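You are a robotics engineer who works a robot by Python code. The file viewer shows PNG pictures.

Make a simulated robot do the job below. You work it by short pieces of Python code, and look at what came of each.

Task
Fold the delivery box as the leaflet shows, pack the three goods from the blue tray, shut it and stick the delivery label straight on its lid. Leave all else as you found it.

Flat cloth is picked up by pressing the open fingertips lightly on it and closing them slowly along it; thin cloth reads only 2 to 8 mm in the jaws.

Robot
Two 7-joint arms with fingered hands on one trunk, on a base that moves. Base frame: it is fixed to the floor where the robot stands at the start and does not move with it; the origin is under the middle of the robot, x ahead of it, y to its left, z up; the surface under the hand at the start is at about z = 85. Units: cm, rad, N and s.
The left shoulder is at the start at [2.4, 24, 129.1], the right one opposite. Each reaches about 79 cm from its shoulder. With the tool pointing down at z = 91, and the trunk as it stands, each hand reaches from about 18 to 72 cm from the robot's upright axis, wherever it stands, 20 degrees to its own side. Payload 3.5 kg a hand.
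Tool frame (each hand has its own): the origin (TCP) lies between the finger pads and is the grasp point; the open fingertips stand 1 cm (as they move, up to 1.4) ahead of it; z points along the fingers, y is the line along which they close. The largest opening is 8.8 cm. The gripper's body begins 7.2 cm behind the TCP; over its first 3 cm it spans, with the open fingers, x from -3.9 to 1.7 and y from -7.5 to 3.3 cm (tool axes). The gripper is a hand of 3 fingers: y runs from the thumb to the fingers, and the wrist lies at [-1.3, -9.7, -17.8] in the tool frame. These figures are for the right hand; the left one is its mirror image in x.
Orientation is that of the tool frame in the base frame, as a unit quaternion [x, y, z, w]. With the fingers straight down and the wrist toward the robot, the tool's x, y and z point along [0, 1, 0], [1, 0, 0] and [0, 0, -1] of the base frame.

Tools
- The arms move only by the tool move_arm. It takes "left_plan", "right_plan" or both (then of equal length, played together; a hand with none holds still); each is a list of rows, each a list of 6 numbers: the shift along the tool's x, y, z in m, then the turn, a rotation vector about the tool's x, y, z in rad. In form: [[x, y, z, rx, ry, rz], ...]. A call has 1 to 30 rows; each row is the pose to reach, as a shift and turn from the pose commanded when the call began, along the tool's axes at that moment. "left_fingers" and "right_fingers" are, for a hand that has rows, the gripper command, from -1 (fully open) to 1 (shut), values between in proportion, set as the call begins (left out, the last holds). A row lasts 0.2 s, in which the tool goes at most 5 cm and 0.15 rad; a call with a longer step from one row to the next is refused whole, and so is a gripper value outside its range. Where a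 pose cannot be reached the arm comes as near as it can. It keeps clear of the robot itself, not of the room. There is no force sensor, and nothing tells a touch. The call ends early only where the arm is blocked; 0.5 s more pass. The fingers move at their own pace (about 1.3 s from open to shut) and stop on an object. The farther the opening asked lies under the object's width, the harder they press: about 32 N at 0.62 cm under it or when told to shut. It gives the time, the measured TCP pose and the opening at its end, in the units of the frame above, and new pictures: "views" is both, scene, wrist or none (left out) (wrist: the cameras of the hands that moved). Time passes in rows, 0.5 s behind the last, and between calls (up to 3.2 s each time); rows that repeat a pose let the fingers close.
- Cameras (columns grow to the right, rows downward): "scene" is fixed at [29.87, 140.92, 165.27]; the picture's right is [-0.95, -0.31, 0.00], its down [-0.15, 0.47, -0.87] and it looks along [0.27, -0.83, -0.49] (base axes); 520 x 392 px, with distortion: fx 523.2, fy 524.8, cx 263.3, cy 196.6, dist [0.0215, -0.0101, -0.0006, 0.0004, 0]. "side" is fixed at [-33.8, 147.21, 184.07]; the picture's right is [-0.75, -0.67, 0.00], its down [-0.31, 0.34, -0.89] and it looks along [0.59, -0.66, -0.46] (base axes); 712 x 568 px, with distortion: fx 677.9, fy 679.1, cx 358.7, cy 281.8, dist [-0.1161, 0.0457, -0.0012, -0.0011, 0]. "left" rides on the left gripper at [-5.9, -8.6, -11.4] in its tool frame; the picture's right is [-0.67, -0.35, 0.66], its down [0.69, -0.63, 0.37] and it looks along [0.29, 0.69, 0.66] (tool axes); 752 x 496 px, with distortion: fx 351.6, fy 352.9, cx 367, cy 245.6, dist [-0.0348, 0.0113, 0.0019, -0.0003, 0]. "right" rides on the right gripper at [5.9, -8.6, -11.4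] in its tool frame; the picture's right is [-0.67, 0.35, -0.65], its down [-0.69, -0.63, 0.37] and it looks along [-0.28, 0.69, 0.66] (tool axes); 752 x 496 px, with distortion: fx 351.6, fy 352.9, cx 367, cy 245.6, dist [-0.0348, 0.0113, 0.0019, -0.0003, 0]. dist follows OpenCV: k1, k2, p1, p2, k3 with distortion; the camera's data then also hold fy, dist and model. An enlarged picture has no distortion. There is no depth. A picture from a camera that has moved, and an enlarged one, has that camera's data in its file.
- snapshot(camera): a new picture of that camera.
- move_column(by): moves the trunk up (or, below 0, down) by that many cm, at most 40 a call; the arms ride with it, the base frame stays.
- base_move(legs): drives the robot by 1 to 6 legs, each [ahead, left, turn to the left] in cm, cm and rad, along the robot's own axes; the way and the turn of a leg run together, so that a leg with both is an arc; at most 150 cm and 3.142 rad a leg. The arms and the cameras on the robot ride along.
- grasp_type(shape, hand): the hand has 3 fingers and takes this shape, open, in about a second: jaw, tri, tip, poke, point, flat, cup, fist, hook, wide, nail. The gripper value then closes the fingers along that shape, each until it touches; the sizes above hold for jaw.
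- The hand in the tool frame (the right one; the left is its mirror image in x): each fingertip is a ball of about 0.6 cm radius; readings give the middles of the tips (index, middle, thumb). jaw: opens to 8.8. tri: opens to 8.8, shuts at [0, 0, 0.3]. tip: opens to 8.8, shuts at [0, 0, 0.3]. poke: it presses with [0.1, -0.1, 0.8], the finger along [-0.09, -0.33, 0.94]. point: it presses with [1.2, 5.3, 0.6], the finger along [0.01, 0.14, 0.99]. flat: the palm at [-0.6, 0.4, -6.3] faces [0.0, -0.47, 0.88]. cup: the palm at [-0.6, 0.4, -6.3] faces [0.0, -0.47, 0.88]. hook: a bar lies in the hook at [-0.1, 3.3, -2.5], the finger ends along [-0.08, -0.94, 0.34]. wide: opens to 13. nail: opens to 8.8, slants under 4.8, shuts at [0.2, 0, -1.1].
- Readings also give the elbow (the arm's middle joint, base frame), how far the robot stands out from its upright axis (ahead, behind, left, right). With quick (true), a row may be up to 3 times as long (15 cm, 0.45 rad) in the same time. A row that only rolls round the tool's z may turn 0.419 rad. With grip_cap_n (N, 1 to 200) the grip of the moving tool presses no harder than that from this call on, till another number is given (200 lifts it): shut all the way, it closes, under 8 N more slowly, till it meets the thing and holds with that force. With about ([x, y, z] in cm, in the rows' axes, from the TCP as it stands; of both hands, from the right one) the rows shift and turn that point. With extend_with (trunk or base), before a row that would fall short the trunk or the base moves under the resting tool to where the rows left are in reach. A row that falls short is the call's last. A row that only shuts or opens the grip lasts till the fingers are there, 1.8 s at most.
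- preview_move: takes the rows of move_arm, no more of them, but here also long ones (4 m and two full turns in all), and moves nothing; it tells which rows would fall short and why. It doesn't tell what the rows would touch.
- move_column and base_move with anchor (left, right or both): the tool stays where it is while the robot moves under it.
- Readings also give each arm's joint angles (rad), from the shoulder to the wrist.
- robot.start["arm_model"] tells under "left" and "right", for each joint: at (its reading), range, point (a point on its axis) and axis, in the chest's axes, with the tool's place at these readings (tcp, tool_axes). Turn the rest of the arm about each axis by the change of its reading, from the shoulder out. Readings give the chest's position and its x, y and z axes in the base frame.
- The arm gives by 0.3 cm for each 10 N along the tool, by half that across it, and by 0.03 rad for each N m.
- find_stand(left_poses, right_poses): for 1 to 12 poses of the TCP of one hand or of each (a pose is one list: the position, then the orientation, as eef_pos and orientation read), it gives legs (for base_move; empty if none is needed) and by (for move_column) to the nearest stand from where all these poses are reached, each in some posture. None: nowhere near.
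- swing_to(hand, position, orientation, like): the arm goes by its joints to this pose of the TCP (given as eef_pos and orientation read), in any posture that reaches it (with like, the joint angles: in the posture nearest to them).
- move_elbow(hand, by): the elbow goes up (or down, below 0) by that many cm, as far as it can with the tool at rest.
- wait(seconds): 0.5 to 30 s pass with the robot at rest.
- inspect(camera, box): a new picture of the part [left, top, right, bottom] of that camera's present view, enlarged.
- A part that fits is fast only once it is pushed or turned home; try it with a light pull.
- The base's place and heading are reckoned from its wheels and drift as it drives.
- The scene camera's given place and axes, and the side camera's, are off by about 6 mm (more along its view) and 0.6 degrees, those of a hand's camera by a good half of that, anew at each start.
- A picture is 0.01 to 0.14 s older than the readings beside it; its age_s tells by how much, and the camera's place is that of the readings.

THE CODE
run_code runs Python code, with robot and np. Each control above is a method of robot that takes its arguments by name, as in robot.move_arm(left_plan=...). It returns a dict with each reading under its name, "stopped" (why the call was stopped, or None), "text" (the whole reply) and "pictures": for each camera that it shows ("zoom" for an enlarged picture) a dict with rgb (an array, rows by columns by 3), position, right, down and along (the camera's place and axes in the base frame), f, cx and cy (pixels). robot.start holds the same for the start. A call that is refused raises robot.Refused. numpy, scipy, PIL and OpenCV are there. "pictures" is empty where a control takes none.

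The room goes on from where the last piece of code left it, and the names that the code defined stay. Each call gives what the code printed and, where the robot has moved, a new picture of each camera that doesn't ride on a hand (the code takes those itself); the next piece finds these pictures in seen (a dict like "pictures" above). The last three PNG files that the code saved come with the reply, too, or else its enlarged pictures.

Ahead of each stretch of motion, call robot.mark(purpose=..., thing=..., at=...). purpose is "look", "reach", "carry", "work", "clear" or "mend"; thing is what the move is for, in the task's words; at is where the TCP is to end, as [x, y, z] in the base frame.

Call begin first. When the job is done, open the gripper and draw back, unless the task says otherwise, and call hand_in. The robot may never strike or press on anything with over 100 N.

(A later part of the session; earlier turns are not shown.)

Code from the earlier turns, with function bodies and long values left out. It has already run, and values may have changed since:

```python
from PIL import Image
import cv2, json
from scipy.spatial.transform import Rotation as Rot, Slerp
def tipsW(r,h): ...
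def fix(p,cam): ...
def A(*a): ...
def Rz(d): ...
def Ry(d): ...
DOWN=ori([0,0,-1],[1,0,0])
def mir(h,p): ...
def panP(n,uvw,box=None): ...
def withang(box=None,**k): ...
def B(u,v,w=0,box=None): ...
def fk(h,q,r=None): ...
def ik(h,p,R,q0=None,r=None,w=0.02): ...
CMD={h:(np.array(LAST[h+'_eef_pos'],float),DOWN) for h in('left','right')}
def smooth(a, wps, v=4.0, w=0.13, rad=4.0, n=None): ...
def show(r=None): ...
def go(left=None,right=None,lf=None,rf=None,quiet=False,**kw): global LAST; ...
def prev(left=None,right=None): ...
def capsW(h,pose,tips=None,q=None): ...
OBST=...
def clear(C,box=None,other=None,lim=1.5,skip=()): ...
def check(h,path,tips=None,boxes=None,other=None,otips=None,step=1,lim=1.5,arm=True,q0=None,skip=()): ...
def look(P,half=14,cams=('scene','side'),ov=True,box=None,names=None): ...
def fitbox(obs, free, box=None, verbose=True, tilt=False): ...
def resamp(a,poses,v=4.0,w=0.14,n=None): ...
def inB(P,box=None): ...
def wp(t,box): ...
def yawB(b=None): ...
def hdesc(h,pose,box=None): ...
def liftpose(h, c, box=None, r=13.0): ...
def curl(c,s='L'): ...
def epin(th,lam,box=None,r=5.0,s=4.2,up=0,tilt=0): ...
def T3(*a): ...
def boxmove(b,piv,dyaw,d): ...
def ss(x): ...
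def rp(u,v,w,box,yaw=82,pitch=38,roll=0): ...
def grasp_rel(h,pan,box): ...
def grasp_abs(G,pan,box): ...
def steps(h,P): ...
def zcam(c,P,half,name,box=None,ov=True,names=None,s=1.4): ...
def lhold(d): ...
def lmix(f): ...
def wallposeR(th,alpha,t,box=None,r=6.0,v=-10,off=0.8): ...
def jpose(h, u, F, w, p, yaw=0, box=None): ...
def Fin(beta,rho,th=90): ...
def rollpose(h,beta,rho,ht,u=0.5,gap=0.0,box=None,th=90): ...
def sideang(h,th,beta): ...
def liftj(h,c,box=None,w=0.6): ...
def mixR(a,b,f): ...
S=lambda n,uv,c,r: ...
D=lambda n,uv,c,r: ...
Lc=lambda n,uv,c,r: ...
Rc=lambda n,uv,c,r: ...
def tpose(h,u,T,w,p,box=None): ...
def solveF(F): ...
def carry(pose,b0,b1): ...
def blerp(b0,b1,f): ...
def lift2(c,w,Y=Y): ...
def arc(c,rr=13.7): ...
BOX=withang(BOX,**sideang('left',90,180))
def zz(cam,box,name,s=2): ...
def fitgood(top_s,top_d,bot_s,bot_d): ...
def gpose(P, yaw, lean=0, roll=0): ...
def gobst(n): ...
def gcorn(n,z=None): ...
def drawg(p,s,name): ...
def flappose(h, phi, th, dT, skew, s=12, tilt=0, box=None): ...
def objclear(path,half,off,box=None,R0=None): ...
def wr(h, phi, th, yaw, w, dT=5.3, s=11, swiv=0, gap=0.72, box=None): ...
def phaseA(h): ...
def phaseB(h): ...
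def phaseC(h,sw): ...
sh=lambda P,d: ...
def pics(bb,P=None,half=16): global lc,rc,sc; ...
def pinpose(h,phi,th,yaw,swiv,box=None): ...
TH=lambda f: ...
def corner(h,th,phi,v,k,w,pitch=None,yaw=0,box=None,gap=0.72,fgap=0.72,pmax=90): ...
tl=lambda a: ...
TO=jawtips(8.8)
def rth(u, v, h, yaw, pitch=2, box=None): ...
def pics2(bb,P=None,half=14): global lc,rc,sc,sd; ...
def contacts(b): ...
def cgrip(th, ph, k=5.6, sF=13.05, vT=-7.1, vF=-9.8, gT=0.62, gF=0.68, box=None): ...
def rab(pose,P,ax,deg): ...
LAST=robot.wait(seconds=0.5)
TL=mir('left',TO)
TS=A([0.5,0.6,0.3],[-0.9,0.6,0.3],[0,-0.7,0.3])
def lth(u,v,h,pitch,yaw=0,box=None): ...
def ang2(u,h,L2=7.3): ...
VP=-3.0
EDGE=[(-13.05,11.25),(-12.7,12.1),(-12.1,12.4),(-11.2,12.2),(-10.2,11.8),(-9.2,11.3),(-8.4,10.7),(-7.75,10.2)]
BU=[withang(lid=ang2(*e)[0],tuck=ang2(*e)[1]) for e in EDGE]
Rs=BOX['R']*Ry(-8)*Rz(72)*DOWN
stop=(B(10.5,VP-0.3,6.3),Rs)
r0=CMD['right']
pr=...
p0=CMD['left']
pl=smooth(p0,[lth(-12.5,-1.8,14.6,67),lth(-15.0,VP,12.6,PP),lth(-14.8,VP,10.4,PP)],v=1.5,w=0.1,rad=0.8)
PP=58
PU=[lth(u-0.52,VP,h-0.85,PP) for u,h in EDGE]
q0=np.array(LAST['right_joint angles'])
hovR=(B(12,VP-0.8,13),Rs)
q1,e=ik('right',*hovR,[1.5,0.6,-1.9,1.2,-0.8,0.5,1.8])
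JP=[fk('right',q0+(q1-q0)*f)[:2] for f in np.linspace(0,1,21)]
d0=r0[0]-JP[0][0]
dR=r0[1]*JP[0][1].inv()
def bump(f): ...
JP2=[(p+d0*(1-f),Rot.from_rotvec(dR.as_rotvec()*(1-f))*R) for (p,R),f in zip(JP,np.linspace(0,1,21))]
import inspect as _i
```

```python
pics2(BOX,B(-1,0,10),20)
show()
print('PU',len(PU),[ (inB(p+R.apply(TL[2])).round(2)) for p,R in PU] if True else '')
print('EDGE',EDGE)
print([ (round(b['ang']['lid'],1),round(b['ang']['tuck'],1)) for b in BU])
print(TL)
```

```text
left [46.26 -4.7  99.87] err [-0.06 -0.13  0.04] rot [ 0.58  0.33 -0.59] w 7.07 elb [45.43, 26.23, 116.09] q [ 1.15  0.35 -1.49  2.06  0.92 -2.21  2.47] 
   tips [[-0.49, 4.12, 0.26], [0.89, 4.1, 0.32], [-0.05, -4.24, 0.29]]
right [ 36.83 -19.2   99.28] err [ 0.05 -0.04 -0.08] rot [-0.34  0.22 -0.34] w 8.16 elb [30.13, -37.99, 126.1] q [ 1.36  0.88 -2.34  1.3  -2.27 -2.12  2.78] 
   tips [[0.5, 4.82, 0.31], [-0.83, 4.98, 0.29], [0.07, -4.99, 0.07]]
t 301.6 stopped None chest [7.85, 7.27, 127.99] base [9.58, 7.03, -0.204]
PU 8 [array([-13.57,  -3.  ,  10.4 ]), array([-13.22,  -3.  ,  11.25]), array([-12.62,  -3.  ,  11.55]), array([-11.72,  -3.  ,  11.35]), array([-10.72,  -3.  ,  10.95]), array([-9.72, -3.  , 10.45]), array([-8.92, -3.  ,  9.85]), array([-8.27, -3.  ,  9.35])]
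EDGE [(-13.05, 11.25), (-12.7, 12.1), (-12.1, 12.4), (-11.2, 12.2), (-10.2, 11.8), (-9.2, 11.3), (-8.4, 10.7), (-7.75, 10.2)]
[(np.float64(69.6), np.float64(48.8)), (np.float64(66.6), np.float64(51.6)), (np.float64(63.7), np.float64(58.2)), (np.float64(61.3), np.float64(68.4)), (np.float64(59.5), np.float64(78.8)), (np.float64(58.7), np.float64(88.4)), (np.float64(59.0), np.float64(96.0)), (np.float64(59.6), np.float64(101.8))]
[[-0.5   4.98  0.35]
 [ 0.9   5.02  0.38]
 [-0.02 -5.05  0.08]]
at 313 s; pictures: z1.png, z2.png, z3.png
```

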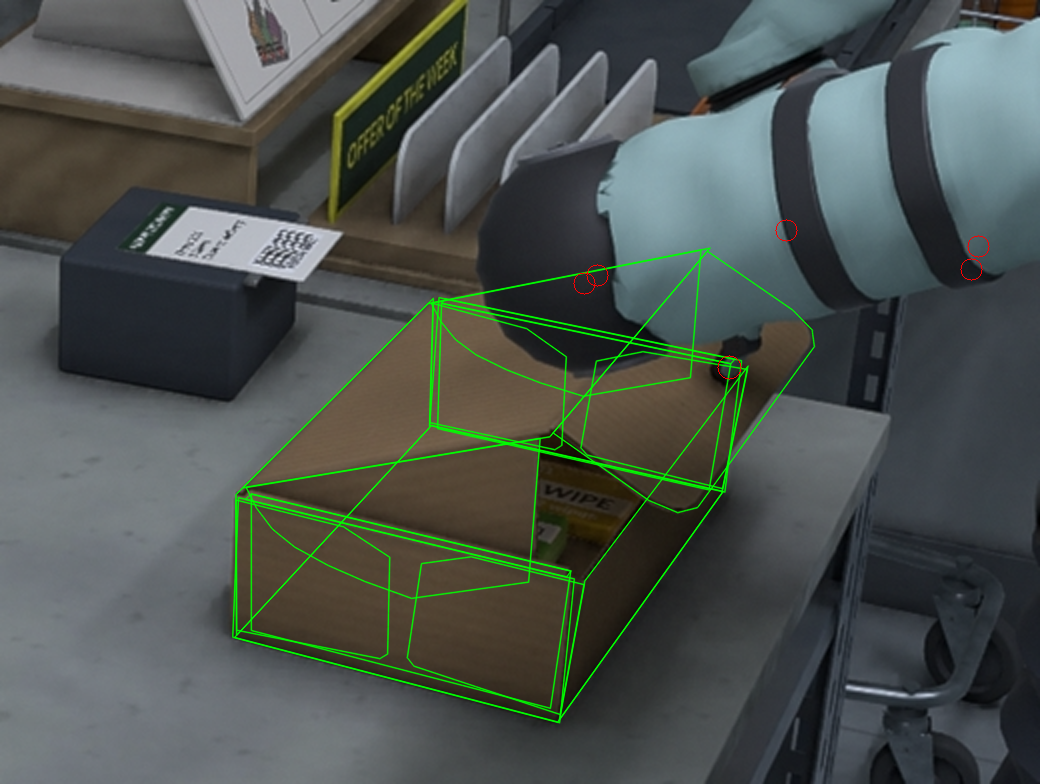

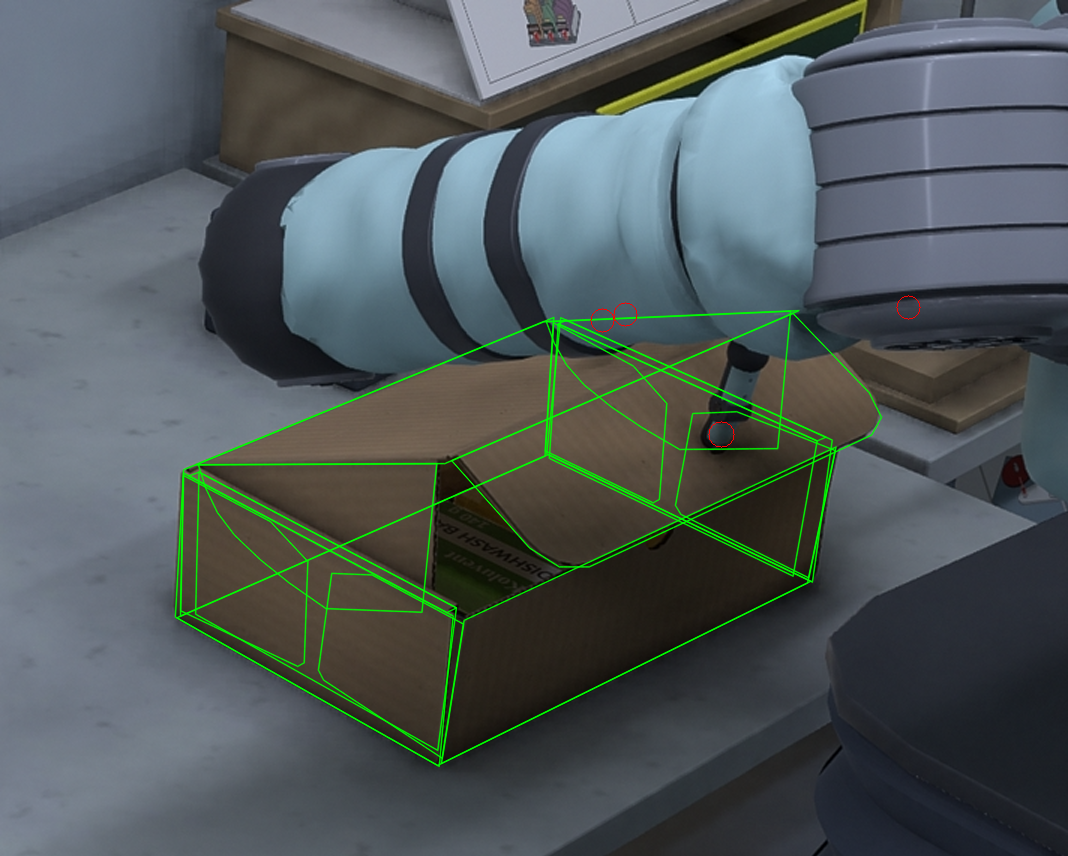

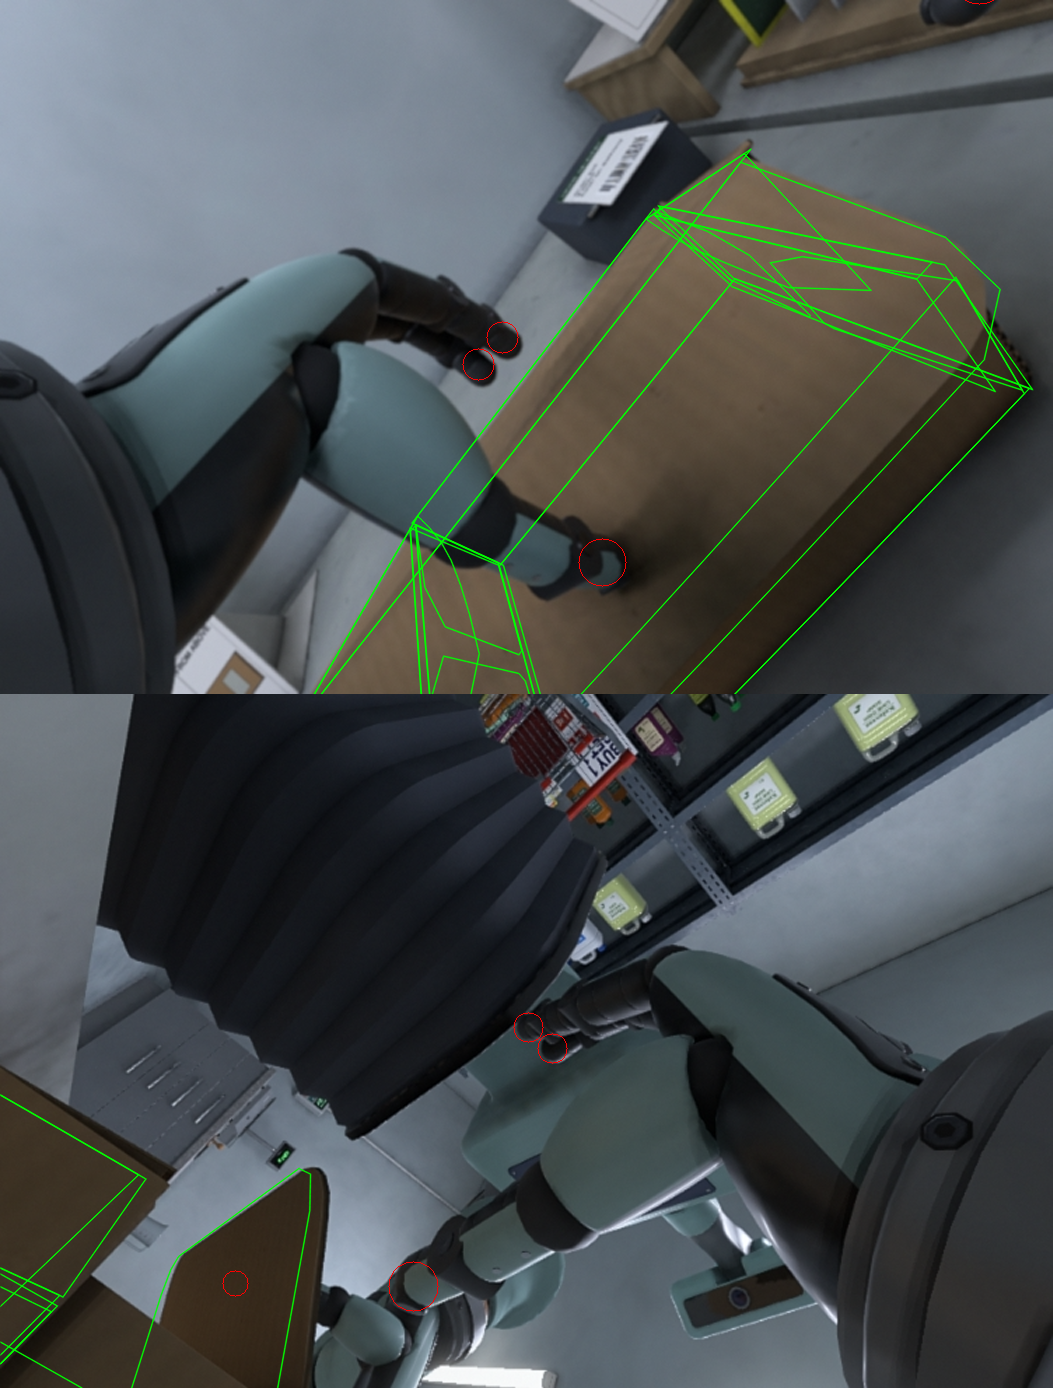

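```python
print(len(JP2))
for p,R in JP2[::2]: print(p.round(1),'z',R.apply([0,0,1]).round(2),'y',R.apply([0,1,0]).round(2))
print('stop',stop[0],stop[1].apply([0,0,1]),stop[1].apply([0,1,0]),hovR[0])
print(PP,VP)
```

```text
21
[ 36.8 -19.2  99.4] z [ 0.07  1.   -0.03] y [-1.    0.07 -0.  ]
[ 45.  -15.7 100.2] z [ 0.38  0.92 -0.03] y [-0.92  0.38 -0.03]
[ 53.  -14.2 101.3] z [ 0.64  0.77 -0.03] y [-0.77  0.64 -0.03]
[ 60.2 -14.3 102.2] z [ 0.83  0.55 -0.06] y [-0.55  0.83 -0.01]
[ 65.9 -15.5 102.6] z [ 0.94  0.31 -0.14] y [-0.31  0.95  0.03]
[ 69.9 -17.  102.2] z [ 0.96  0.09 -0.26] y [-0.07  1.    0.06]
[ 72.  -18.1 101. ] z [ 0.9  -0.09 -0.42] y [0.13 0.99 0.07]
[ 72.2 -18.1  99.5] z [ 0.77 -0.19 -0.61] y [0.29 0.95 0.07]
[ 70.9 -16.7  98. ] z [ 0.59 -0.21 -0.78] y [0.4  0.92 0.05]
[ 68.3 -13.7  97.3] z [ 0.37 -0.15 -0.92] y [0.45 0.89 0.04]
[64.9 -9.4 98. ] z [ 0.14 -0.02 -0.99] y [0.45 0.89 0.04]
stop [63.47 -8.69 91.35] [ 0.14 -0.02 -0.99] [0.45 0.89 0.04] [64.87 -9.42 98.05]
58 -3.0
at 313 s; pictures: none, as the robot has not moved
```

```python
from scipy.interpolate import CubicSpline
def mkpath():
    kn=[0,3,6,9,12,15,18,20]
    P=[CMD['right'][0],A(41,-21,102.5),A(48,-21.5,105.5),A(55.5,-20,106.5),A(61,-17,105.5),A(64.3,-13.5,103),A(65.2,-10.5,99.5),B(11.9,VP-0.6,12)]
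    cs=CubicSpline(kn,np.array(P))
    return [(cs(i),JP2[i][1]) for i in range(1,21)]
RP=mkpath()+[(B(11.6,VP-0.4,9),Rs),(B(11.4,VP-0.3,6.8),Rs),(B(10.9,VP-0.3,6.3),Rs)]
RP=resamp(CMD['right'],RP,3.5,0.14)
print(len(RP),steps('right',RP))
check('right',RP,TS,BOX,[CMD['left']],None,lim=3)
r=prev(None,RP)
```

```text
22 (np.float64(3.3213678712702013), np.float64(0.13817078107396683))
0 [ 37.6 -19.8 100.2] items:2.1(body)
1 [ 38.8 -20.3 101.1] items:2.9(body)
2 [ 40.3 -20.8 102.1] 
3 [ 42.1 -21.2 103.1] 
4 [ 44.1 -21.4 104.1] 
5 [ 46.4 -21.5 105. ] 
6 [ 48.8 -21.4 105.7] 
7 [ 51.4 -21.1 106.2] 
8 [ 53.9 -20.5 106.4] 
9 [ 56.2 -19.7 106.5] 
10 [ 58.3 -18.8 106.2] 
11 [ 60.1 -17.6 105.8] 
12 [ 61.7 -16.4 105.2] 
13 [ 63.  -15.2 104.3] 
14 [ 64.  -13.9 103.4] 
15 [ 64.7 -12.8 102.3] 
16 [ 65.1 -11.7 101.1] 
17 [ 65.2 -10.7  99.8] 
18 [65.1 -9.9 98.6] 
19 [64.9 -9.4 97.4] 
20 [64.6 -9.  94.6] back:2.1(index3) lid:2.1(index3)
21 [63.9 -8.8 91.4] back:0.4(thumb2) lid:0.4(thumb2)
q [ 1.51  0.48 -2.08  1.06 -0.3   0.38  1.61]
every row is in reach
right fingertips at the last pose, as now bent (base frame): [[65.7, -4.5, 91.0], [67.0, -4.9, 91.2], [61.7, -13.4, 90.9]]
at 315 s; pictures: scene, side
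```

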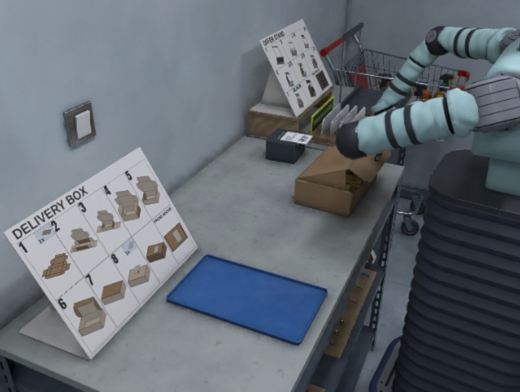

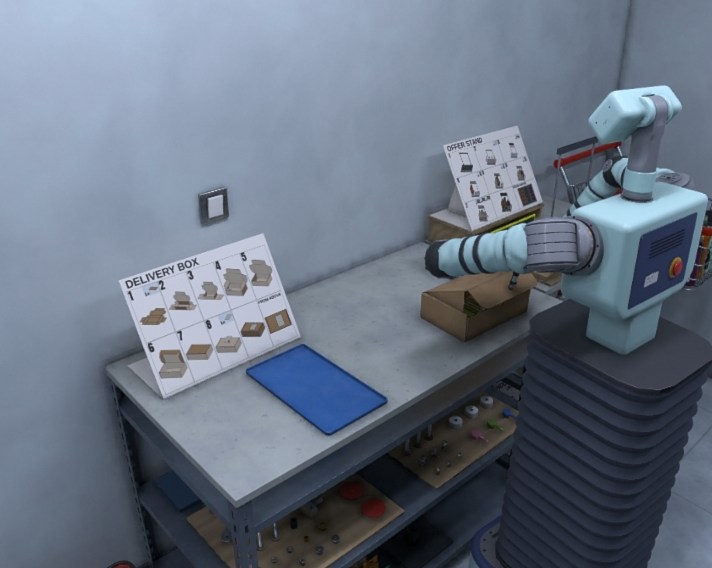

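```python
print(inB(tipsW(LAST,'left')).round(2))
l0=(CMD['left'][0]+A(0,0,1.2),CMD['left'][1])
LP=[l0]+smooth(l0,[lth(-12.5,-1.8,14.6,67),lth(-15,VP,12.8,PP),lth(-14.8,VP,10.4,PP)],1.0,0.05,rad=1.0)
print(len(LP),steps('left',LP))
for p,R in LP: print(inB(p+R.apply(TL[2])).round(2),end=' ')
print()
check('left',LP,TO,BOX,lim=2)
print('push'); check('left',PU,TO,BU,[stop],TS,lim=2)
print('stop'); check('right',[stop]*len(BU),TS,BU,lim=3,q0=[1.51,0.48,-2.08,1.06,-0.3,0.38,1.61],step=3)
```

```text
[[ -3.28  -3.31  15.82]
 [ -3.04  -1.95  15.83]
 [-11.    -1.34  13.23]]
11 (np.float64(1.2000000000000028), np.float64(0.04849027459551133))
[-11.77  -1.08  14.3 ] [-11.97  -1.27  14.37] [-12.17  -1.45  14.45] [-12.33  -1.61  14.52] [-12.66  -1.85  14.43] [-13.25  -2.16  14.06] [-13.99  -2.51  13.53] [-14.64  -2.83  12.95] [-14.9   -2.97  12.29] [-14.88  -3.    11.36] [-14.8  -3.   10.4] 
0 [ 46.3  -4.6 101. ] tuck:1.4(thumb2)
1 [ 46.1  -4.5 101.2] tuck:1.6(thumb2)
2 [ 45.9  -4.4 101.4] tuck:1.7(thumb2)
3 [ 45.8  -4.4 101.5] tuck:1.8(thumb2)
4 [ 45.4  -4.4 101.6] tuck:1.9(thumb2)
5 [ 44.7  -4.5 101.4] tuck:1.8(thumb2)
6 [ 43.8  -4.7 101. ] tuck:1.7(thumb2)
7 [ 43.   -4.9 100.6] tuck:1.5(thumb2)
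8 [ 42.6  -5.  100.1] tuck:1.3(thumb2)
9 [42.6 -5.  99.2] lid:1.3(index3) tuck:1.0(thumb2)
10 [42.7 -5.1 98.2] lid:0.4(index3) tuck:0.4(index3)
q [ 0.91  0.17 -1.57  1.95  0.77 -2.67  2.81]
push
0 [43.9 -5.3 98.2] lid:0.9(index3) tuck:-0.1(thumb2)
1 [44.3 -5.3 99. ] lid:1.0(index3) tuck:-0.1(thumb2)
2 [44.9 -5.4 99.3] lid:0.7(index3) tuck:-0.1(thumb2)
3 [45.8 -5.5 99.1] lid:0.4(index3) tuck:-0.1(thumb2)
4 [46.8 -5.7 98.7] lid:0.1(index3) tuck:-0.1(thumb2)
5 [47.7 -5.9 98.2] front:1.9(thumb2) lid:0.1(index3) tuck:-0.1(thumb2) hand:3.9(index2/body)
6 [48.5 -6.  97.6] front:1.3(thumb2) lid:0.1(index3) tuck:-0.1(thumb2) hand:3.7(index2/body)
7 [49.2 -6.1 97.1] front:1.0(thumb2) lid:0.1(index3) tuck:-0.1(thumb2) hand:3.6(index2/body)
q [ 1.05  0.23 -1.58  1.81  0.65 -2.29  2.65]
stop
0 [63.5 -8.7 91.4] back:0.1(thumb2) lid:0.1(thumb2)
3 [63.5 -8.7 91.4] back:0.1(thumb2) lid:0.1(thumb2) flR:2.1(body)
6 [63.5 -8.7 91.4] back:0.1(thumb2) lid:0.1(thumb2) flR:1.8(body)
7 [63.5 -8.7 91.4] back:0.1(thumb2) lid:0.1(thumb2) flR:1.9(body)
q [ 1.51  0.49 -2.08  1.09 -0.29  0.36  1.62]
at 315 s; pictures: none, as the robot has not moved
```

```python
robot.mark(purpose='reach',thing='delivery box: tuck of the lid and back wall',at=list(LP[-1][0]))
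LP2=[l0]+resamp(l0,LP[1:],n=19)
go(LP2,RP,lf=-1,rf=1)
pics2(BOX,B(-1,0,10),18)
print(inB(tipsW(LAST,'left')).round(2),inB(tipsW(LAST,'right')).round(2))
```

```text
left [42.73 -5.08 98.16] err [ 0.01 -0.02 -0.03] rot [ 0.52 -0.41 -0.24] w 8.24 elb [36.25, 25.38, 104.95] q [ 0.73  0.15 -1.46  1.96  0.43 -2.49  2.47] 
   tips [[-0.5, 4.89, 0.22], [0.89, 4.96, 0.33], [0.02, -5.07, 0.18]]
right [63.72 -9.06 91.29] err [-0.14 -0.31 -0.06] rot [-0.46  0.29 -0.  ] w 1.79 elb [37.73, -26.1, 127.78] q [ 1.55  0.46 -2.17  1.08 -0.08  0.37  1.47] 
   tips [[0.58, 4.67, 0.25], [-0.98, 0.31, 0.42], [-0.1, -0.35, 0.14]]
t 320.5 stopped None chest [7.82, 7.3, 128.1] base [9.58, 7.03, -0.204]
[[ -6.3   -3.54  15.53]
 [ -6.18  -2.15  15.49]
 [-14.74  -2.93  10.25]] [[11.72  0.99  6.07]
 [11.88 -3.64  5.96]
 [10.81 -3.99  6.1 ]]
at 321 s; pictures: scene, side, z1.png, z2.png, z3.png
```

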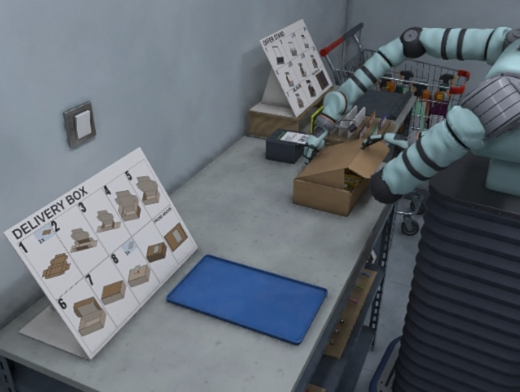

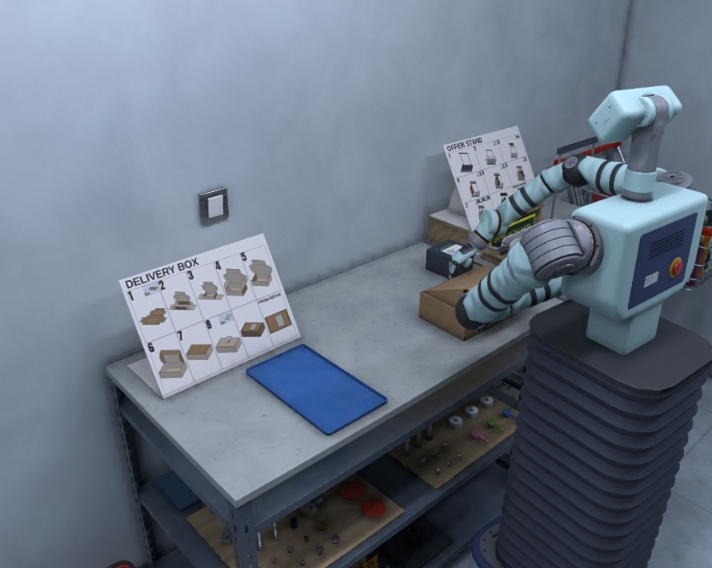

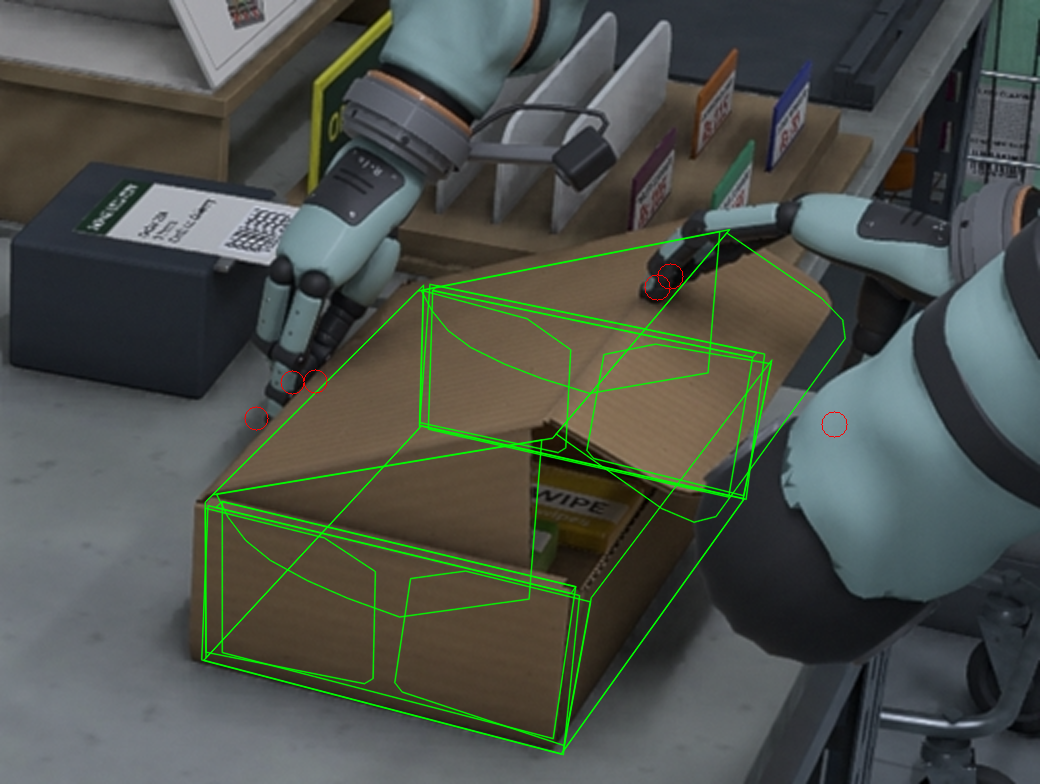

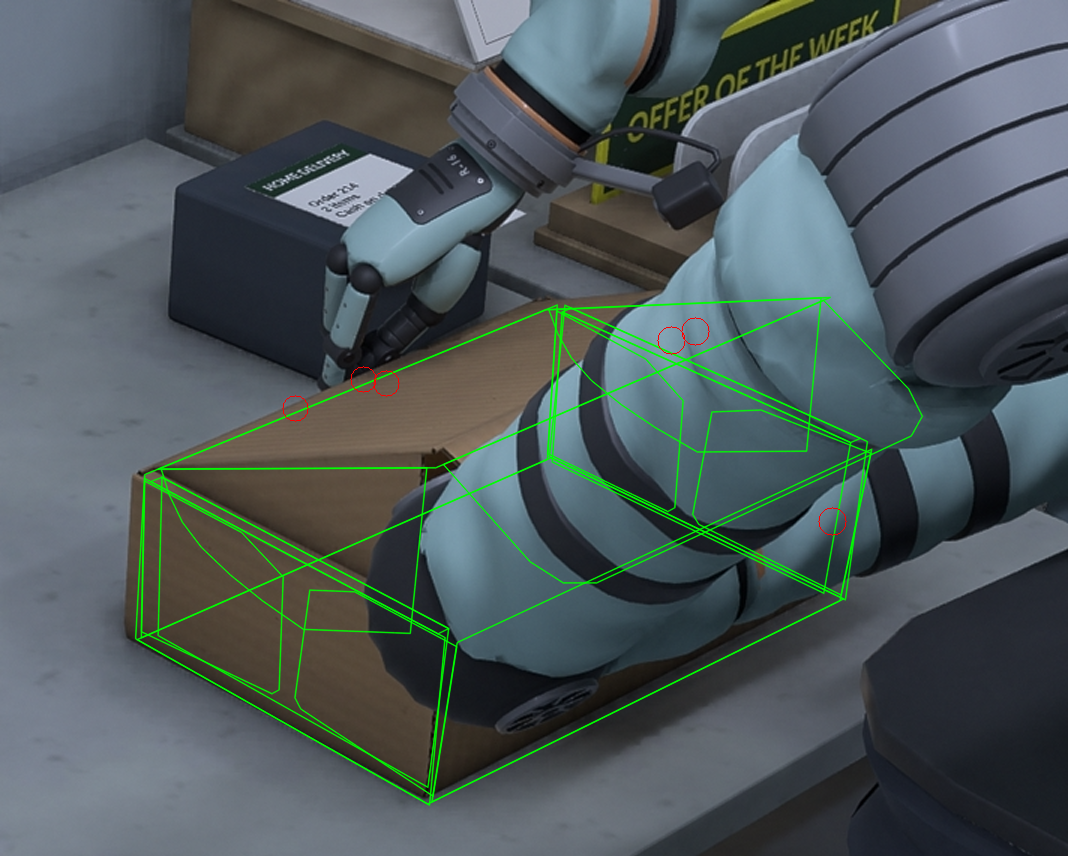

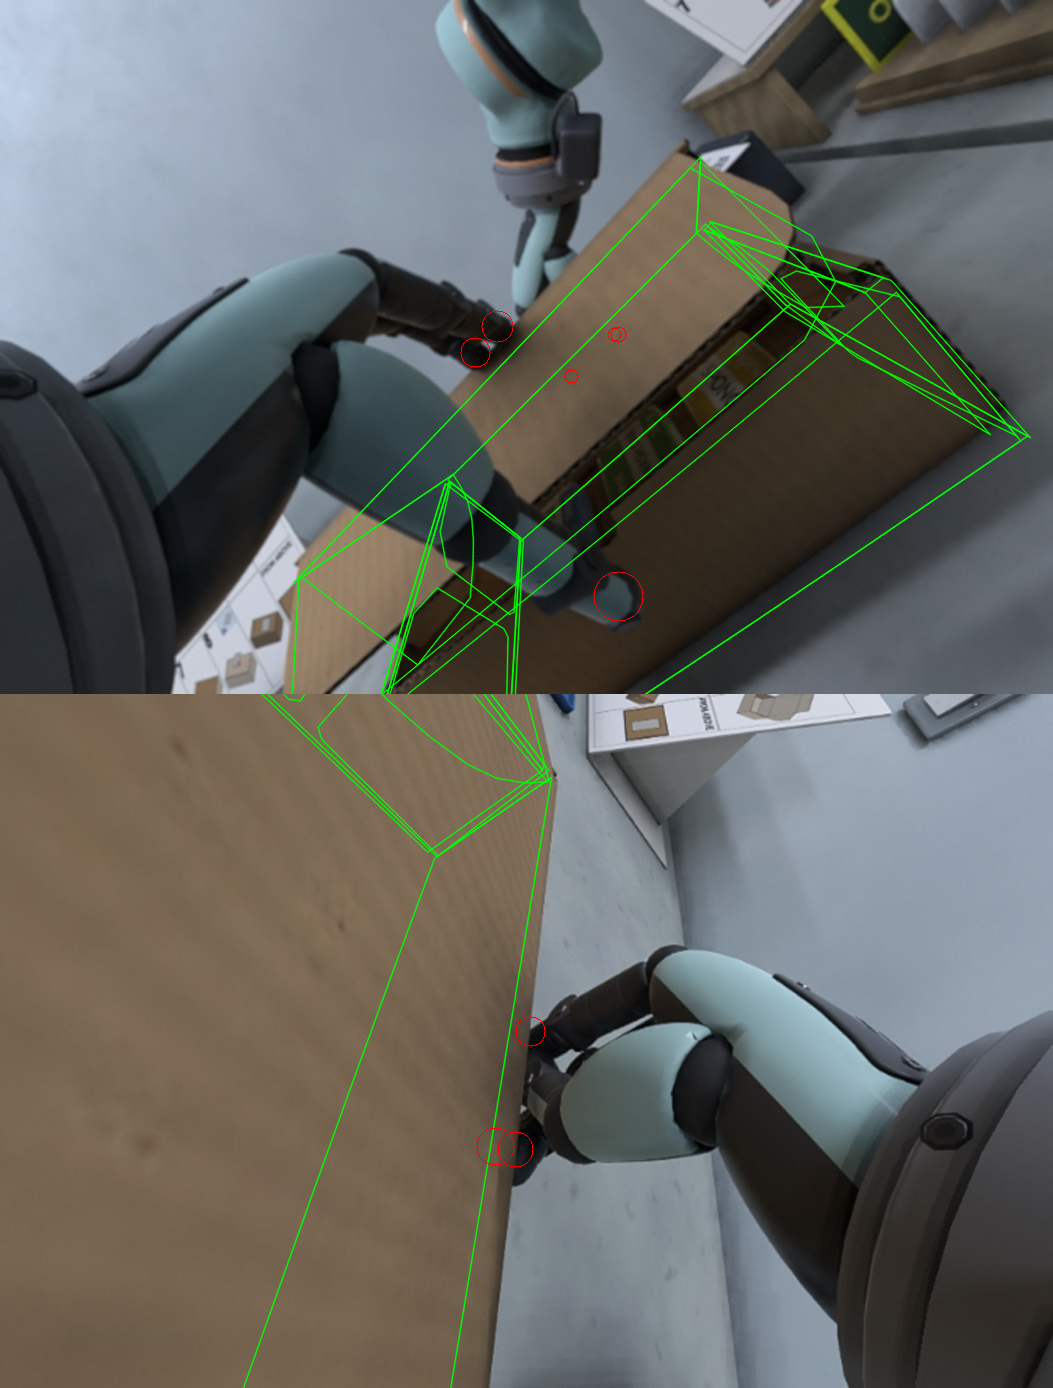

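```python
o=look(B(-1,0,10),18,cams=('scene','side'),ov=False); sc,sd=o['scene'],o['side']
lc=fix(robot.snapshot(camera='left')['pictures']['left'],'left'); rr=robot.snapshot(camera='right'); rc=fix(rr['pictures']['right'],'right')
Image.fromarray(np.vstack([cv2.resize(p['rgb'],None,fx=1.4,fy=1.4,interpolation=cv2.INTER_CUBIC) for p in(lc,rc)])).save('z3.png')
print(rr['text'])
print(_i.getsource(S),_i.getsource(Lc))
```

```text
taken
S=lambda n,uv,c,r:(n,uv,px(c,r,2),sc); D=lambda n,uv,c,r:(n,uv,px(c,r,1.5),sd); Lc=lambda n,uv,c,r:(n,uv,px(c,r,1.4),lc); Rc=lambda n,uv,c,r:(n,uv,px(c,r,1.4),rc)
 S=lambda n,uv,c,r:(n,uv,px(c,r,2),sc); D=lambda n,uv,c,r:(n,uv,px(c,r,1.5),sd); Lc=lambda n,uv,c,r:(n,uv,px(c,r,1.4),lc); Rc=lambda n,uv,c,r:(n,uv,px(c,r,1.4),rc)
at 321 s; pictures: z1.png, z2.png, z3.png
```

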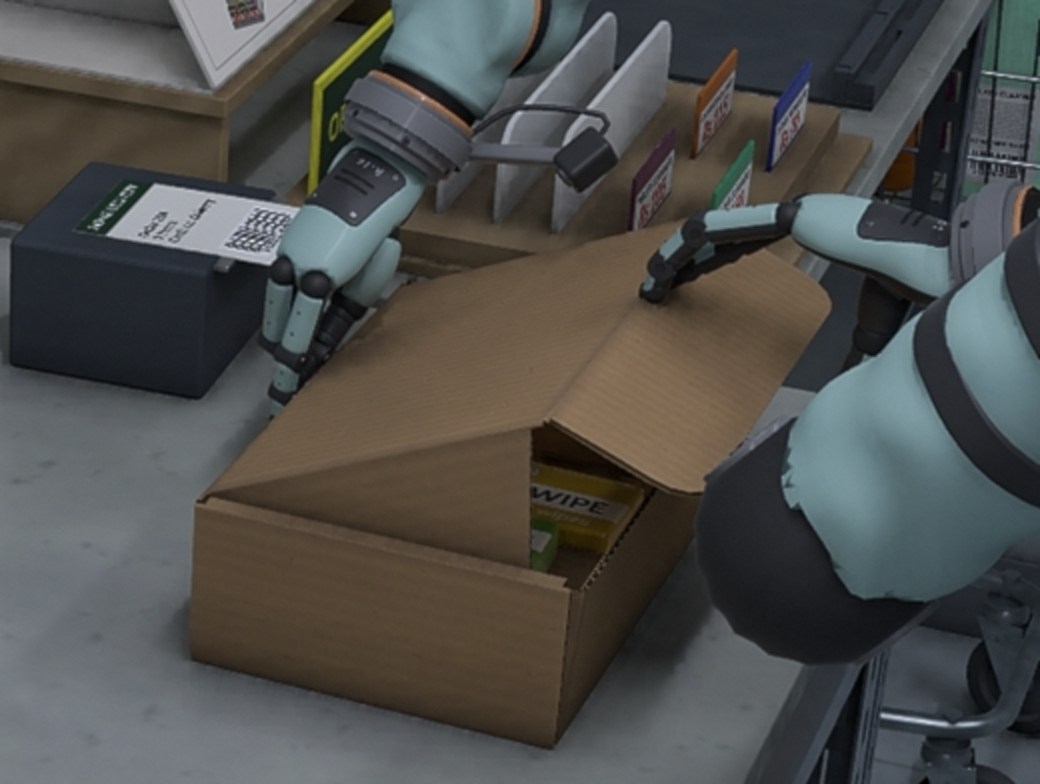

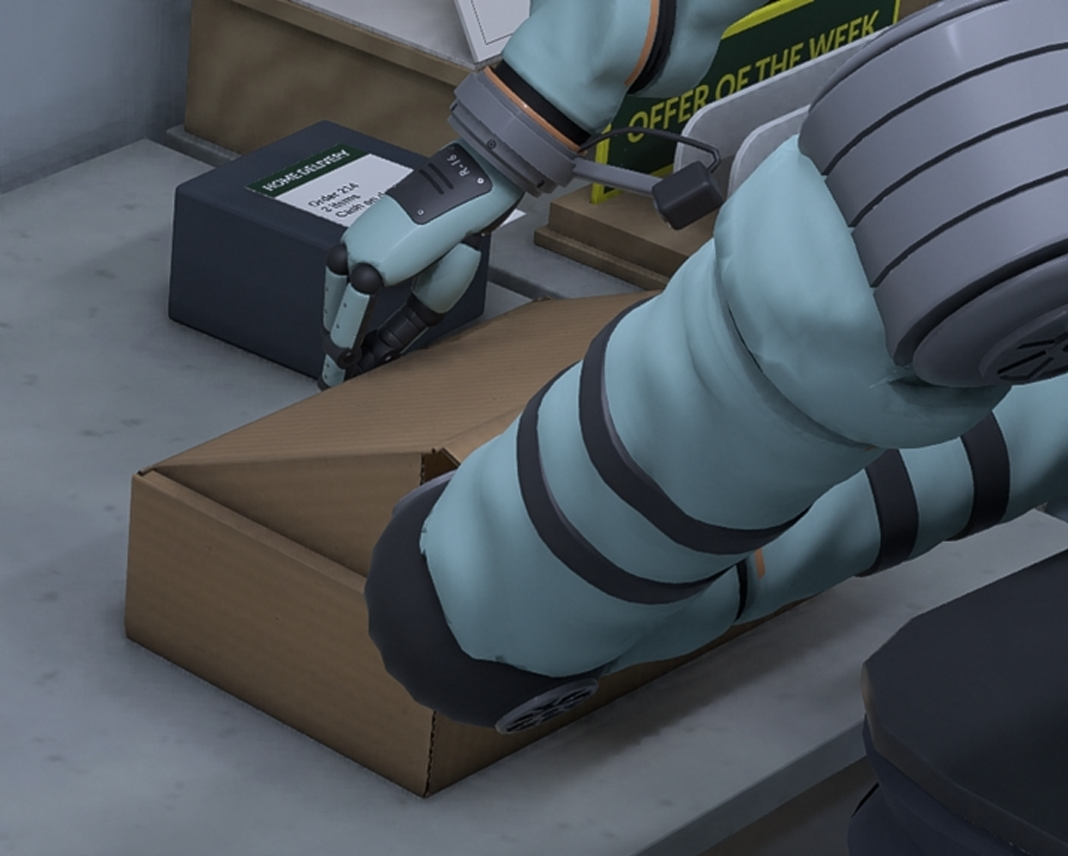

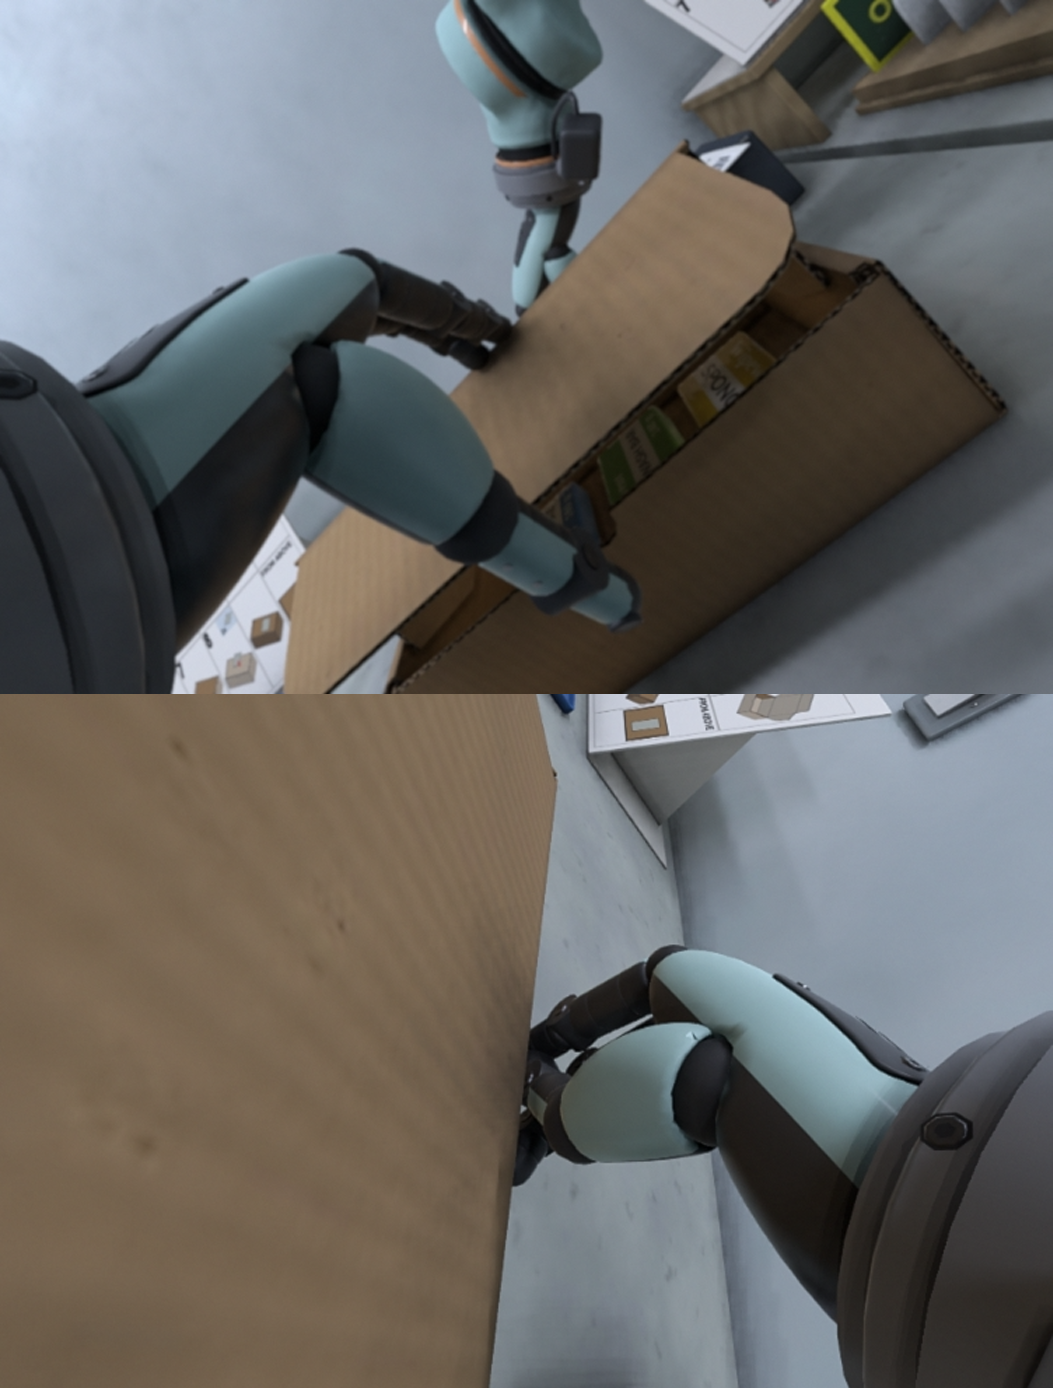

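```python
obs=[S('floor',(8.55,13.5),191,658),S('floor',(-8.55,13.5),552,748),S('outL',(8.65,21.45),197,503),S('tuck',(33.2,12),551,421),S('tuck',(38.6,12),667,489),S('tuck',(40,11.4),695,494),
D('floor',(8.55,13.5),126,637),D('floor',(-8.55,13.5),426,797),D('outL',(8.65,21.45),133,477),D('tuck',(33.2,12),444,448),
Lc('floor',(-8.55,-13.5),1003,408),Lc('front',(-16.4,-13.25),880,262),Lc('tuck',(33.2,-12),680,152),Lc('tuck',(38.6,-12),773,188),Lc('tuck',(40,-11.4),789,208),Lc('tuck',(40.6,-10),794,240),Rc('lid',(16.5,12.45),556,778)]
b1=fitbox(obs,['x','y','yaw','lid','tuck'])
b2=fitbox(obs,['x','y','z','yaw','pitch','roll','lid','tuck'])
for b in(b1,b2):
    print('edge',inB(panP('tuck',[40.6,-3,0],b),b).round(2),'crease',inB(panP('tuck',[33.2,-3,0],b),b).round(2)); print(inB(tipsW(LAST,'left'),b).round(2),inB(tipsW(LAST,'right'),b).round(2))
pics2(b1,B(-1,0,10),18)
```

```text
p [52.54 -8.86 85.05] ypr [-28.63   0.     0.  ] {'front': np.float64(86.0), 'back': 87.5, 'beL': 92, 'lid': np.float64(74.7), 'beR': np.float64(93.8), 'tuck': np.float64(11.0), 'feL': np.float64(90.6), 'feR': np.float64(94.8), 'outL': 90, 'topL': 90.0, 'inL': 90.0, 'outR': 90, 'topR': 90.0, 'inR': 90.0, 'flL': 87, 'flR': 89} 
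res [  0.83  -4.76  -3.09  -2.39   0.74  -4.39  -2.19  -0.38  -2.86  -2.06  -2.54  -2.12   4.23  -4.19  -1.35  -2.76   4.25  -3.98  -0.46  -0.49   6.16   1.92
   4.23   0.63   3.96  -0.31   2.17  -0.02   1.54   0.43   0.28   1.1    1.06 -19.61]
p [ 51.36 -11.29  85.33] ypr [-33.58   8.27 -11.52] {'front': np.float64(86.0), 'back': 87.5, 'beL': 92, 'lid': np.float64(81.0), 'beR': np.float64(93.8), 'tuck': np.float64(17.9), 'feL': np.float64(90.6), 'feR': np.float64(94.8), 'outL': 90, 'topL': 90.0, 'inL': 90.0, 'outR': 90, 'topR': 90.0, 'inR': 90.0, 'flL': 87, 'flR': 89} 
res [  2.76  -3.19  -2.54  -2.61   0.72  -2.37  -4.06   1.62  -5.07   0.39  -4.81   0.36   7.14  -2.04   0.1   -2.69   5.28  -1.82  -1.57   1.26   6.18  -1.05
   1.85  -2.39   2.64  -1.43   0.73  -0.63   0.15  -0.01  -0.96   0.8   -1.47 -16.8 ]
edge [-14.36  -3.    13.9 ] crease [-7.01 -3.   13.04]
[[ -6.24  -0.47  15.53]
 [ -6.59   0.88  15.49]
 [-14.39  -2.73  10.25]] [[ 9.22  9.84  6.07]
 [10.92  5.53  5.96]
 [10.03  4.84  6.1 ]]
edge [-14.82  -3.    10.45] crease [-7.47 -3.   11.27]
[[ -8.66  -1.19  14.2 ]
 [ -9.11   0.12  14.36]
 [-15.74  -2.81   7.37]] [[ 7.06 11.63  9.39]
 [ 9.12  7.53  8.75]
 [ 8.29  6.78  8.61]]
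at 321 s; pictures: z1.png, z2.png, z3.png
```

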